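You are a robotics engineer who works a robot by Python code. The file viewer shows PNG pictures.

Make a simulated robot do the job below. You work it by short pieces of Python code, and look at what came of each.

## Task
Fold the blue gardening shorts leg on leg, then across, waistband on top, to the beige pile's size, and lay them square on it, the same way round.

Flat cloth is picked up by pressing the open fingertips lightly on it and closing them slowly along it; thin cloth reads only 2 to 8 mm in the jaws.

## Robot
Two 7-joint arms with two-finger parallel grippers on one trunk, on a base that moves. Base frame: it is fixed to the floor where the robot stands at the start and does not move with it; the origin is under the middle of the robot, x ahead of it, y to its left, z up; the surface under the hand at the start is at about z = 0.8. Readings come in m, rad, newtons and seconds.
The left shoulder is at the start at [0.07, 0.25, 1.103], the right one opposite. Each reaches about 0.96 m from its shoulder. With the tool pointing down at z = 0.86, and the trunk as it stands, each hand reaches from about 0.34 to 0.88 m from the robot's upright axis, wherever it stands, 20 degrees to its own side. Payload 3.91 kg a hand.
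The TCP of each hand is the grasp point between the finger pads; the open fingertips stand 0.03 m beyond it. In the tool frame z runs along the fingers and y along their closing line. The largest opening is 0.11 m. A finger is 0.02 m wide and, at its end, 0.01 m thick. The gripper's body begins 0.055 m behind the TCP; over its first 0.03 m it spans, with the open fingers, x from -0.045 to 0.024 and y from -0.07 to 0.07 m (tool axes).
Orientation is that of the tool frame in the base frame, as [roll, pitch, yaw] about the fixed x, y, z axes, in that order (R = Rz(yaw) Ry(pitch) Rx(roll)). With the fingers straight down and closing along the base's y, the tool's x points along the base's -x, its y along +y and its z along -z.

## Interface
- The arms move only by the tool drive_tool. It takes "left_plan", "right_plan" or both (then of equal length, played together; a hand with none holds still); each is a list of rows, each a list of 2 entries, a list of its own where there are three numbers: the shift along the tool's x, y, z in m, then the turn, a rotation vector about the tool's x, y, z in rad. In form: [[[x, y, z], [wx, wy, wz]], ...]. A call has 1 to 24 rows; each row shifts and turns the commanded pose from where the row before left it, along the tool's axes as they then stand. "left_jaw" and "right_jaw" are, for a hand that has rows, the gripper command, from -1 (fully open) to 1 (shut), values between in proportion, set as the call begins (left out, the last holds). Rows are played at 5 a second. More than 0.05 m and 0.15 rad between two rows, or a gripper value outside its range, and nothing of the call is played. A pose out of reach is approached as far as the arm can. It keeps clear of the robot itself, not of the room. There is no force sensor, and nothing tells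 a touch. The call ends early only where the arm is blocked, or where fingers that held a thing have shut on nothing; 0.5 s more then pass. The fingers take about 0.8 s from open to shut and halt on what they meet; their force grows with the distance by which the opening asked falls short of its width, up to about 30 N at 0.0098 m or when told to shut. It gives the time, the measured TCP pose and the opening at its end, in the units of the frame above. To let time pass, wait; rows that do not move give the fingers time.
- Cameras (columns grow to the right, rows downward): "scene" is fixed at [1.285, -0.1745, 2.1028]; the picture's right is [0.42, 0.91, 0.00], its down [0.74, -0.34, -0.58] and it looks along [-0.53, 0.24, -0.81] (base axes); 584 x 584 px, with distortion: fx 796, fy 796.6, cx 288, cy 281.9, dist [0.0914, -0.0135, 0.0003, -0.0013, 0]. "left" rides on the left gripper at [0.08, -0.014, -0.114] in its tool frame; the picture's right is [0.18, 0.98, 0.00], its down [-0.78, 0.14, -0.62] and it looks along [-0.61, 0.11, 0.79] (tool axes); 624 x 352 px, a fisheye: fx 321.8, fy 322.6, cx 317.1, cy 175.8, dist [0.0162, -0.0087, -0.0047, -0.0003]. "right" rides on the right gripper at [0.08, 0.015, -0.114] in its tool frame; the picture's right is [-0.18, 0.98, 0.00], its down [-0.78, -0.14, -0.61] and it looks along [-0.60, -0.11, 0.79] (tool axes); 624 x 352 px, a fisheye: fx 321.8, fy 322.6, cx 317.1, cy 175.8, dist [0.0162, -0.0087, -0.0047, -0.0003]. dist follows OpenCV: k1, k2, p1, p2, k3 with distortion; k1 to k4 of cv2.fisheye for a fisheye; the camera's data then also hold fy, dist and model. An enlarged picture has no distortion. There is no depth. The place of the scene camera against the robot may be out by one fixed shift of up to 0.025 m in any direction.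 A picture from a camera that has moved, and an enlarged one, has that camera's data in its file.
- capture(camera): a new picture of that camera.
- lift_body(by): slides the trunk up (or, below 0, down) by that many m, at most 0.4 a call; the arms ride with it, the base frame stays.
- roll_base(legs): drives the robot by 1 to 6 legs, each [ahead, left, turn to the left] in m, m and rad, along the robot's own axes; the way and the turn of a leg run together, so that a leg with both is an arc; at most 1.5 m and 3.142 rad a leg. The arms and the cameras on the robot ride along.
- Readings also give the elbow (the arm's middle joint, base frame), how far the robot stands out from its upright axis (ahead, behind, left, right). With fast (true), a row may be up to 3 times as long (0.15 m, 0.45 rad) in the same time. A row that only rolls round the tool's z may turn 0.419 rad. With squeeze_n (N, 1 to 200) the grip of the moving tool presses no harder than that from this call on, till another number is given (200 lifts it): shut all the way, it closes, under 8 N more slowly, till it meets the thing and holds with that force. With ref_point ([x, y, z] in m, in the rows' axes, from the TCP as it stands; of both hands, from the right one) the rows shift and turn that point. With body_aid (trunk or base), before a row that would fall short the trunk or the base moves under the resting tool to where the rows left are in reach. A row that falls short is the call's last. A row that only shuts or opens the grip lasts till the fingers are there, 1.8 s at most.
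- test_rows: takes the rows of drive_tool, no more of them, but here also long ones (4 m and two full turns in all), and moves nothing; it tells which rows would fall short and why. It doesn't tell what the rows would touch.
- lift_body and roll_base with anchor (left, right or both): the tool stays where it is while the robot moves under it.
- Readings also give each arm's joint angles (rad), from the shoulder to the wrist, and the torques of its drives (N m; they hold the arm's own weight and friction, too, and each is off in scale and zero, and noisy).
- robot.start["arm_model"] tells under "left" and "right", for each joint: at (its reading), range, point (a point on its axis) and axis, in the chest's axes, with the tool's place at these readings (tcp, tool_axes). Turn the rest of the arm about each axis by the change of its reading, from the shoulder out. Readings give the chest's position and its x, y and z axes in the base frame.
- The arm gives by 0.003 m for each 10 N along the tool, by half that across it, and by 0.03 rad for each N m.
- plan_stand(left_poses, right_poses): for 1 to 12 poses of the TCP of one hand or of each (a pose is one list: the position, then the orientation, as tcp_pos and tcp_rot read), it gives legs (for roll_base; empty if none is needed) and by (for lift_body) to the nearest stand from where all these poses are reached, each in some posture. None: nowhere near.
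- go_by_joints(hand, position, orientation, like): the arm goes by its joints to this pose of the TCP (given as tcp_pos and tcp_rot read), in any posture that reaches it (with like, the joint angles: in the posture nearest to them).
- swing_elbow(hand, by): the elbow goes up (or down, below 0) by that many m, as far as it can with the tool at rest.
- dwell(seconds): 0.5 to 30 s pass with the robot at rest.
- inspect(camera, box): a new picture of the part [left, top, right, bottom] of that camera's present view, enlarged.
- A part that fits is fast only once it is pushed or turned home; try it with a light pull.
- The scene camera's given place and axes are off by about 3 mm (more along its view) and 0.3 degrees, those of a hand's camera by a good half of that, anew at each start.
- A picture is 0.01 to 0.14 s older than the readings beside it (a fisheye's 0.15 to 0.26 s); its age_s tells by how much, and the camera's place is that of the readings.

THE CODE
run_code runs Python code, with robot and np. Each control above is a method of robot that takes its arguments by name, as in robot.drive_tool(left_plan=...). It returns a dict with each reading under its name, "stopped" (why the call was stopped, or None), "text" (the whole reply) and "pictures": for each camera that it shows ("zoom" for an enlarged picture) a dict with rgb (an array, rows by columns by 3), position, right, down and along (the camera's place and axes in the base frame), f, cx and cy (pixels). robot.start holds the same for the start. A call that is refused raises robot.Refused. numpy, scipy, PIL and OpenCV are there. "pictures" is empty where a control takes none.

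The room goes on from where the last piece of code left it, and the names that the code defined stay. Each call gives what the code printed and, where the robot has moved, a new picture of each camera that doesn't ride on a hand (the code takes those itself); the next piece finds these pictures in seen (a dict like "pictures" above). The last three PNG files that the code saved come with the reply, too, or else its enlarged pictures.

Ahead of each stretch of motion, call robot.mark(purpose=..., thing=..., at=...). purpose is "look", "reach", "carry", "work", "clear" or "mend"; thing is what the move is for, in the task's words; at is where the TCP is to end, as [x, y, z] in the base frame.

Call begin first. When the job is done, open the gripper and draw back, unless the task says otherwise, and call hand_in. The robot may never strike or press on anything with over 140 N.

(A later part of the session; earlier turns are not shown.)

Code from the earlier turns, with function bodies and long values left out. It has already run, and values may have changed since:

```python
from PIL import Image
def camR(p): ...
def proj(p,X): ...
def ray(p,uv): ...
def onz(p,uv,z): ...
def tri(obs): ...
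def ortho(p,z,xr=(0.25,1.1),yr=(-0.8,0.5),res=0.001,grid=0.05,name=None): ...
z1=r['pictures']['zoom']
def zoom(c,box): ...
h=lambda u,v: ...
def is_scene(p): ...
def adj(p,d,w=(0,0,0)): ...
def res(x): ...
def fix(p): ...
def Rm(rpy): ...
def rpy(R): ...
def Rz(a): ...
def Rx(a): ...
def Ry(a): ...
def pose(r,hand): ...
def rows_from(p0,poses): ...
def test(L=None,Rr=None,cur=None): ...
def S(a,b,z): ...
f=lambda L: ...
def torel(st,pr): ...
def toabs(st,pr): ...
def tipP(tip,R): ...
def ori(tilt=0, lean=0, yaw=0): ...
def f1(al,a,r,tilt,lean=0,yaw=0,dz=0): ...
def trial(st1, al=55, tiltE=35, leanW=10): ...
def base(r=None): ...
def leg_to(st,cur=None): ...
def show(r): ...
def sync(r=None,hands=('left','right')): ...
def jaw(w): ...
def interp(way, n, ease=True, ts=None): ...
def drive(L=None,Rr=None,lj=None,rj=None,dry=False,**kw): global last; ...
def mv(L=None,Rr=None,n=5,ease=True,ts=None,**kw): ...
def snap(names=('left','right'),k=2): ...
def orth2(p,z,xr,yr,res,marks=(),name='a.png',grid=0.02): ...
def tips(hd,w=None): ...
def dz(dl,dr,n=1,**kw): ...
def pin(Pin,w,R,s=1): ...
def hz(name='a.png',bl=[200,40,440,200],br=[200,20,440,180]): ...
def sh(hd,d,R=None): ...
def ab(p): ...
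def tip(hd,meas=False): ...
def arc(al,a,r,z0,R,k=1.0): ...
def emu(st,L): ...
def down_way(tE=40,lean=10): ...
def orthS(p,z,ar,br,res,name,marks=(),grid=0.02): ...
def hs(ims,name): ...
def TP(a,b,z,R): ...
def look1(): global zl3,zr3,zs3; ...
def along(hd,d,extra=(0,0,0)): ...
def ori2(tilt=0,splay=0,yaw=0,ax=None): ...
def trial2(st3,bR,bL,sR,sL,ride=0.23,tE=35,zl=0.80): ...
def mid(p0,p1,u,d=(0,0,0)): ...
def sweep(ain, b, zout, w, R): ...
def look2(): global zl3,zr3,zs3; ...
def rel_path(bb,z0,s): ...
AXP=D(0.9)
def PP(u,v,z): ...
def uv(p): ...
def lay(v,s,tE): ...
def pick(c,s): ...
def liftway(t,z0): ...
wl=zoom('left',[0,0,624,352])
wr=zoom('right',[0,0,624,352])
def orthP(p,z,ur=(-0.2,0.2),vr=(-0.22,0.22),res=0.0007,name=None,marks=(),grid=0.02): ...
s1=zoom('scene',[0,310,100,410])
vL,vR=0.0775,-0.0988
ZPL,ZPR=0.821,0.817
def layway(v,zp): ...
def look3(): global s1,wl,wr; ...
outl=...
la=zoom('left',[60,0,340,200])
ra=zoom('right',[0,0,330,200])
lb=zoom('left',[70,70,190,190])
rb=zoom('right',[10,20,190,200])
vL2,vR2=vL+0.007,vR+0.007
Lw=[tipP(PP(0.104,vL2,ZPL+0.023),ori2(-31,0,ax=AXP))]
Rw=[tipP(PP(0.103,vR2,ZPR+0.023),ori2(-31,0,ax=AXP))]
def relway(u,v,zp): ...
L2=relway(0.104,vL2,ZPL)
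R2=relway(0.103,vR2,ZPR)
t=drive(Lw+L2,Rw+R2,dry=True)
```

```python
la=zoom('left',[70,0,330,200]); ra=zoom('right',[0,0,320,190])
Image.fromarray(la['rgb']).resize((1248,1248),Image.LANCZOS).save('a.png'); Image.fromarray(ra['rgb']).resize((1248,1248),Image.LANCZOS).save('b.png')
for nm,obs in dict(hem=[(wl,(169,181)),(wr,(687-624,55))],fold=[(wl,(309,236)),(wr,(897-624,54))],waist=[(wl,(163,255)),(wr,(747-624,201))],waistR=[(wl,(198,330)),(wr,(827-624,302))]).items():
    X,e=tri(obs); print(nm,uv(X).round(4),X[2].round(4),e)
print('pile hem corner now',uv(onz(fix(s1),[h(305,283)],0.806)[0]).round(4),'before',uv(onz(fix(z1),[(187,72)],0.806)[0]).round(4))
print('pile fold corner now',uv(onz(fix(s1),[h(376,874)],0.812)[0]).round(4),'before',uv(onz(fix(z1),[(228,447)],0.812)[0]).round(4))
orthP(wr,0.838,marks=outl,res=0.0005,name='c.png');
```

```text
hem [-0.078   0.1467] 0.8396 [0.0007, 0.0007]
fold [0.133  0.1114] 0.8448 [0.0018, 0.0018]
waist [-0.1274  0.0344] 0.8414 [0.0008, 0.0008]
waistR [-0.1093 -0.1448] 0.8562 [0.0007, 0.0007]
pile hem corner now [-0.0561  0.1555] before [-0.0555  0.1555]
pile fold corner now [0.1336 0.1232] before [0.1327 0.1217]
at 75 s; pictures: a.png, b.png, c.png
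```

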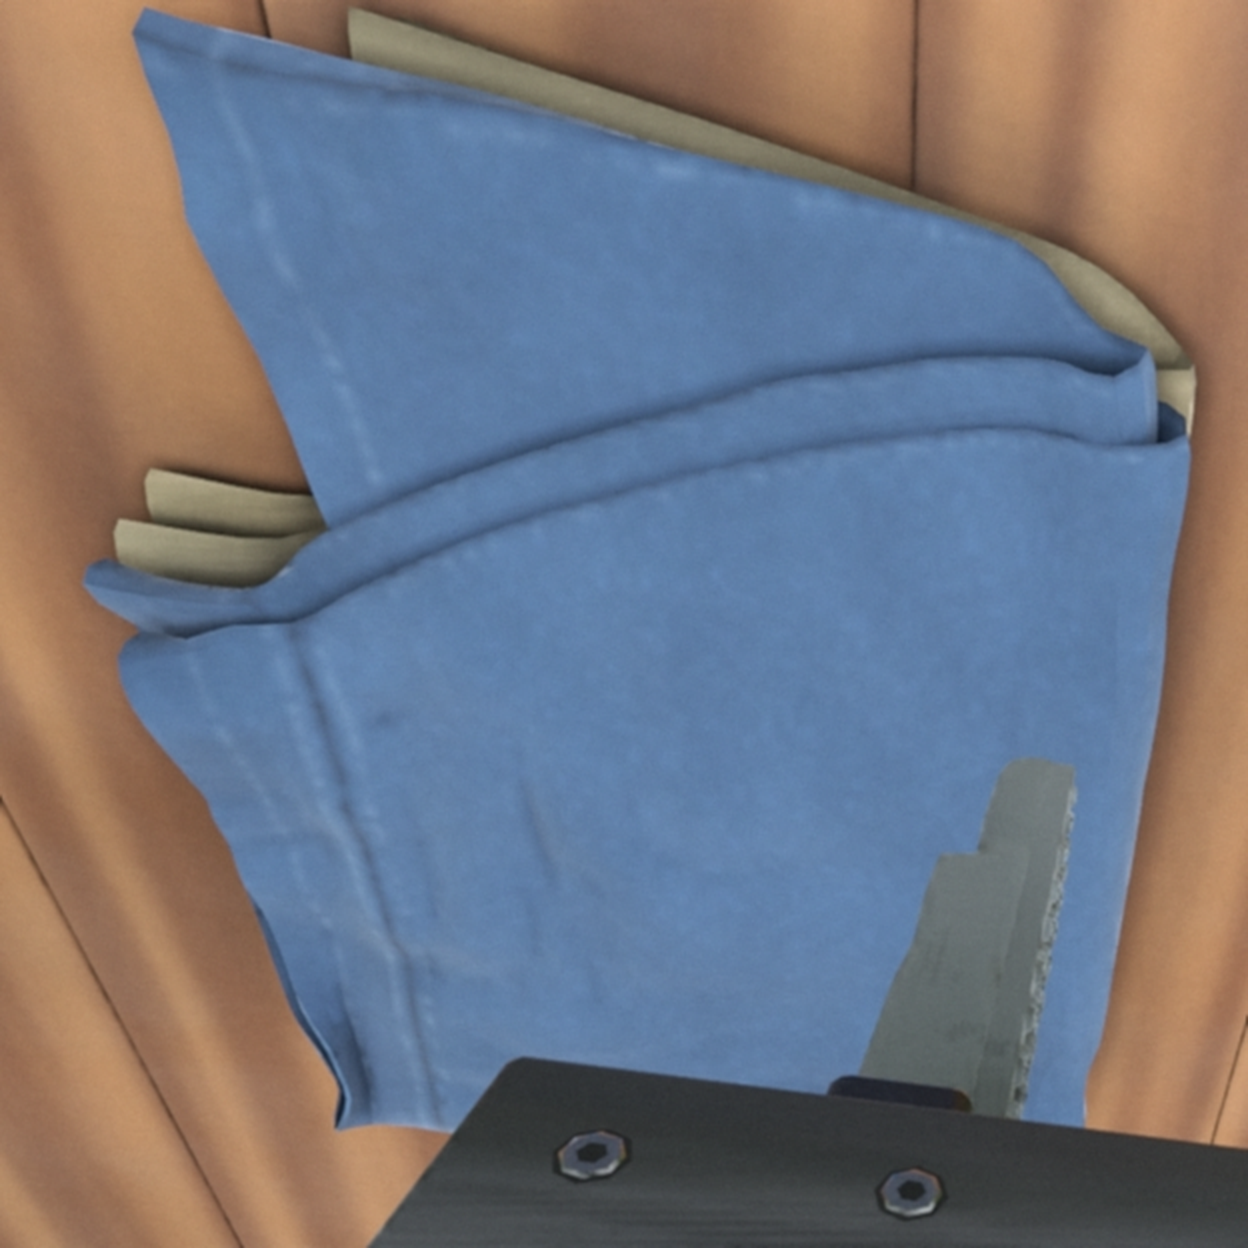

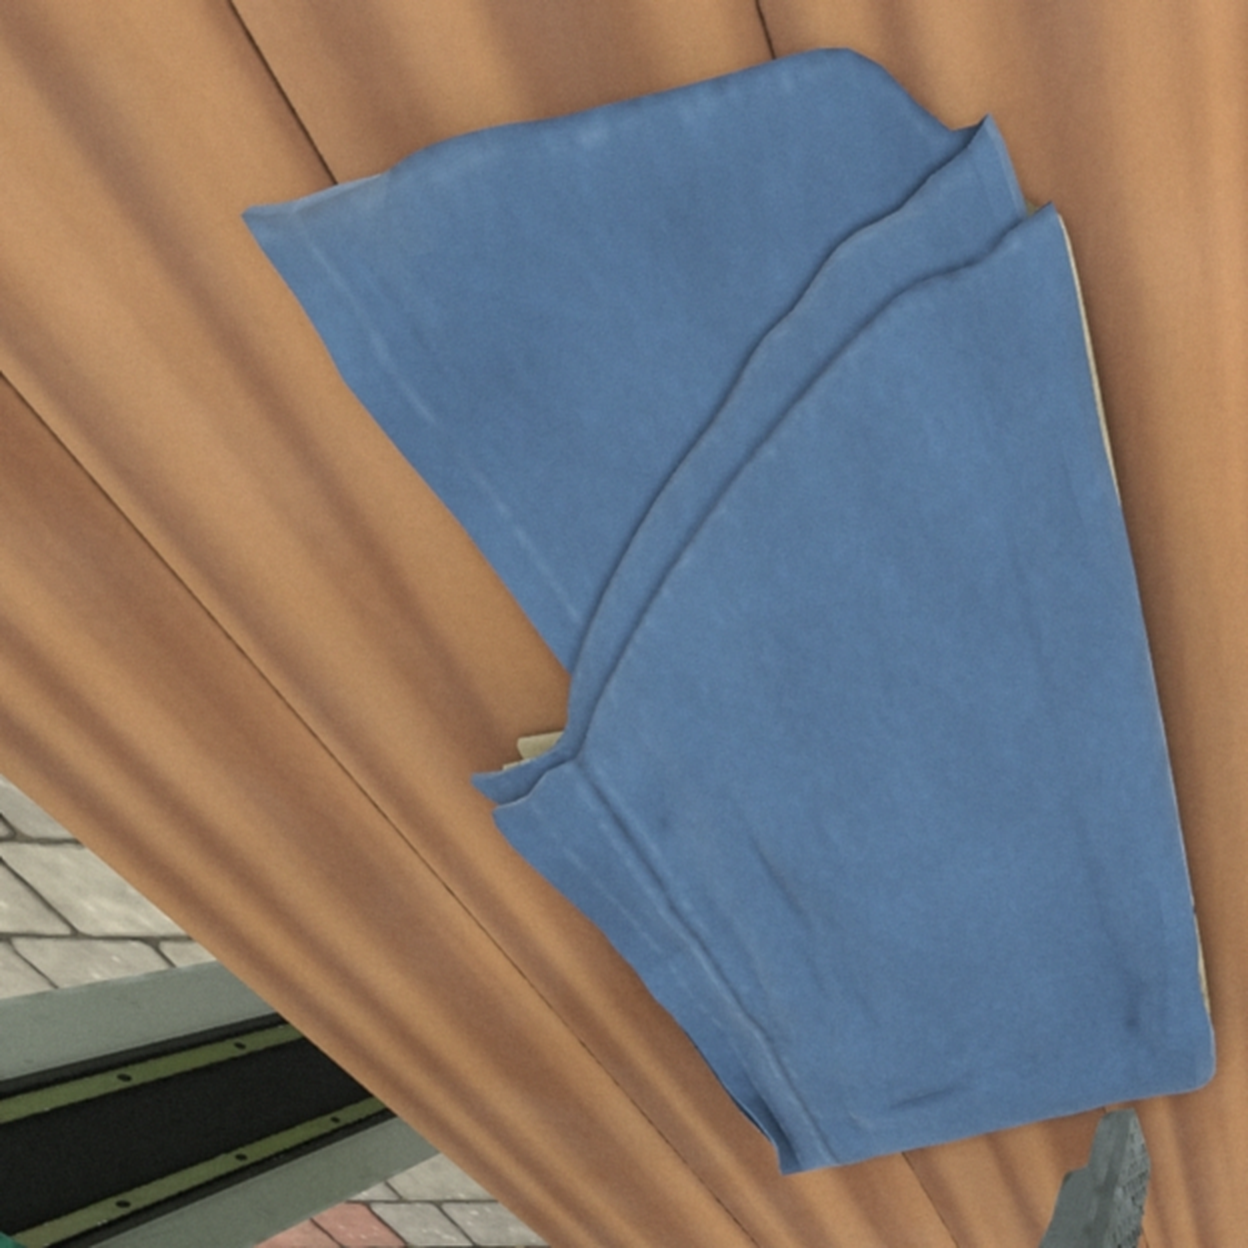

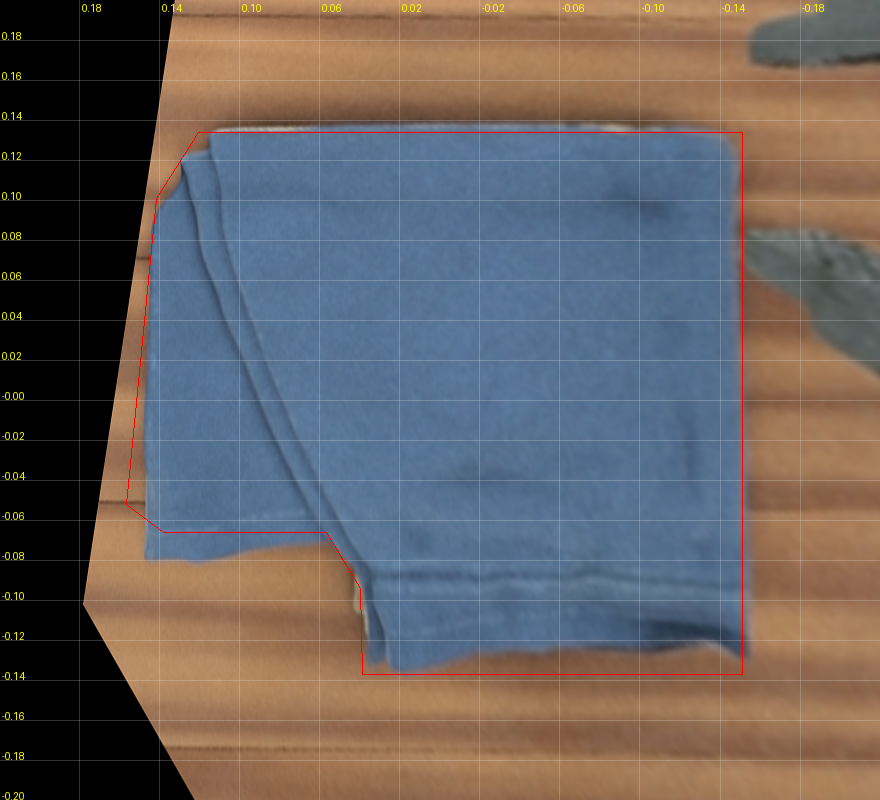

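```python
Lw=[sh('left',[-0.12,0.04,0.07])]; Rw=[sh('right',[-0.12,-0.02,0.07])]
t=mv(Lw,Rw,n=5,dry=True); print(t)
if 'every row' in t:
    robot.mark(purpose='clear',thing='folded blue gardening shorts',at=list(map(float,Lw[0][0])))
    mv(Lw,Rw,n=5,lj=-1,rj=-1)
    wl=zoom('left',[100,0,520,220]); wr=zoom('right',[100,0,520,220])
    hs([wl['rgb'],wr['rgb']],'a.png'); hs([orthP(wl,0.842,marks=outl),orthP(wr,0.838,marks=outl)],'b.png')
```

```text
every row is in reach
t 76.2 stopped None base [0.0834, -0.5588, 0.049] chest z 1.1053
  left [ 0.6312 -0.3509  1.0889] [ 3.084e+00 -1.000e-03  1.588e+00] w 0.1096 q [1.974, 0.724, -1.635, 1.801, 1.857, -1.672, -0.515] tau [19.43, -3.56, 10.62, -2.37, 0.06, 0.17, -0.12] elb [0.4159, -0.045, 1.227]
  right [ 0.6332 -0.5869  1.0845] [ 3.088e+00 -2.000e-03  1.590e+00] w 0.11 q [1.955, 0.433, -1.611, 1.712, -1.264, 1.623, -0.265] tau [26.62, 1.6, 9.25, -2.39, 0.08, 0.31, 0.11] elb [0.5111, -0.9419, 1.244]
  err left [ 0.6 -0.9 -0.1] [ 0.06 -0.3   0.09]
  err right [ 0.8 -0.6 -0.5] [ 0.12 -0.07  0.2 ]
at 76 s; pictures: scene, a.png, b.png
```

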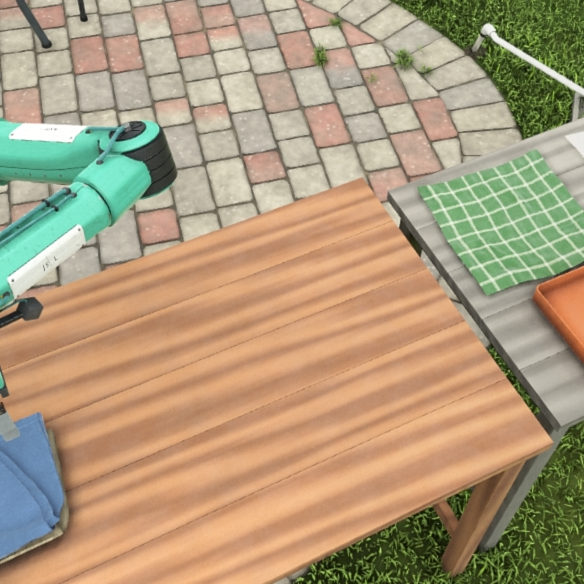

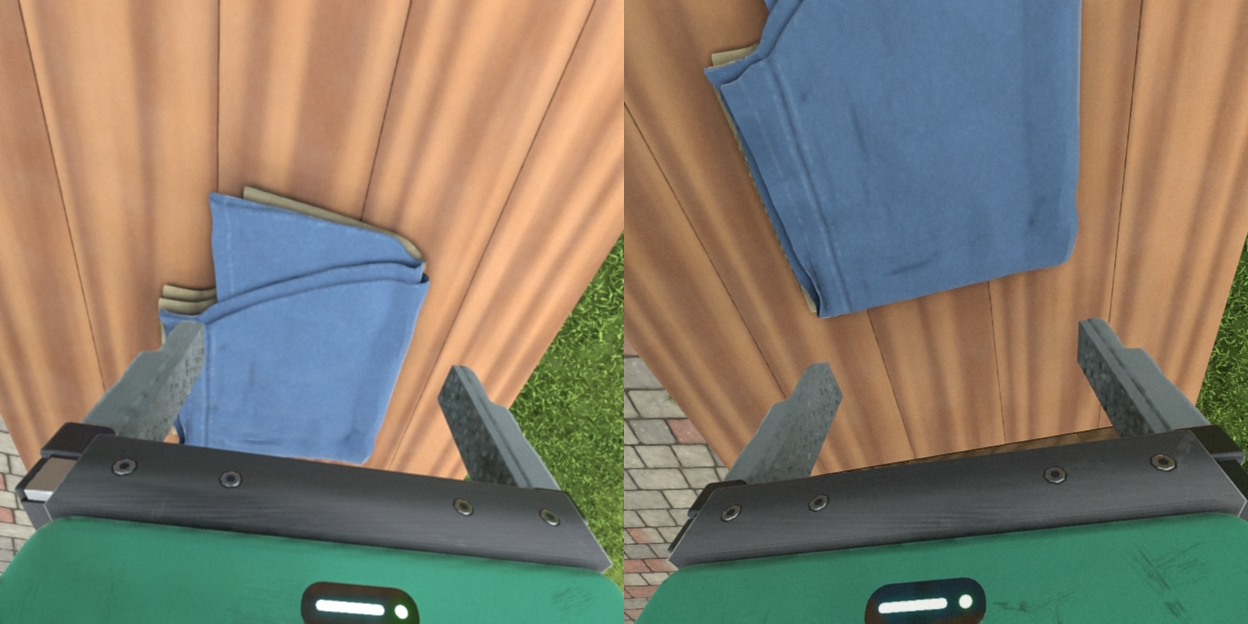

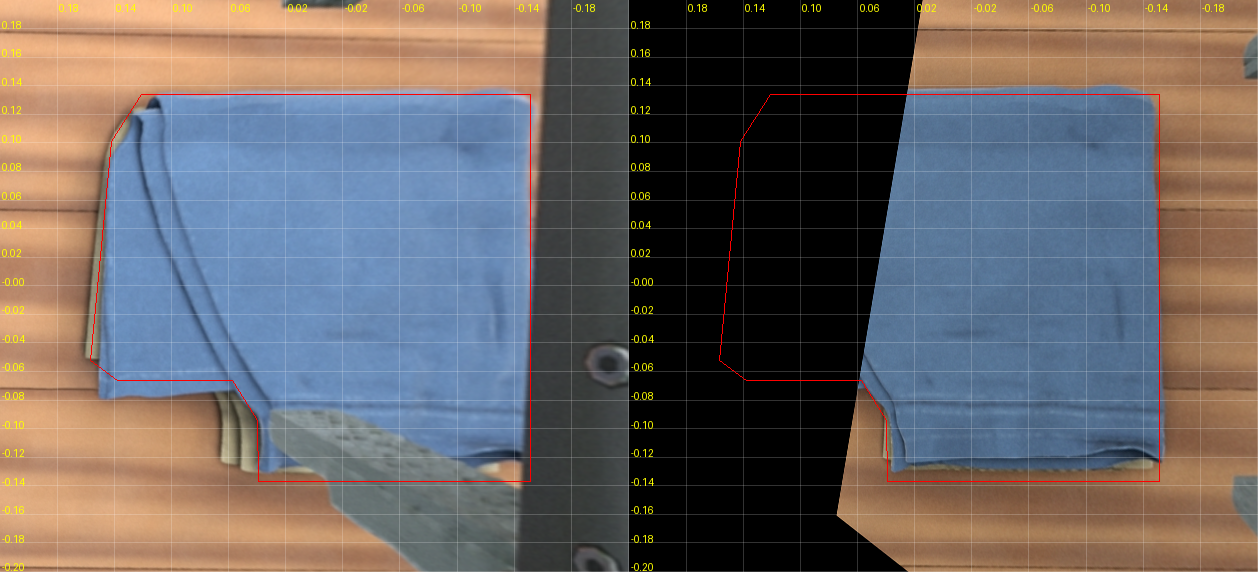

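Request:
hand_in()

```text
Handed in.
```

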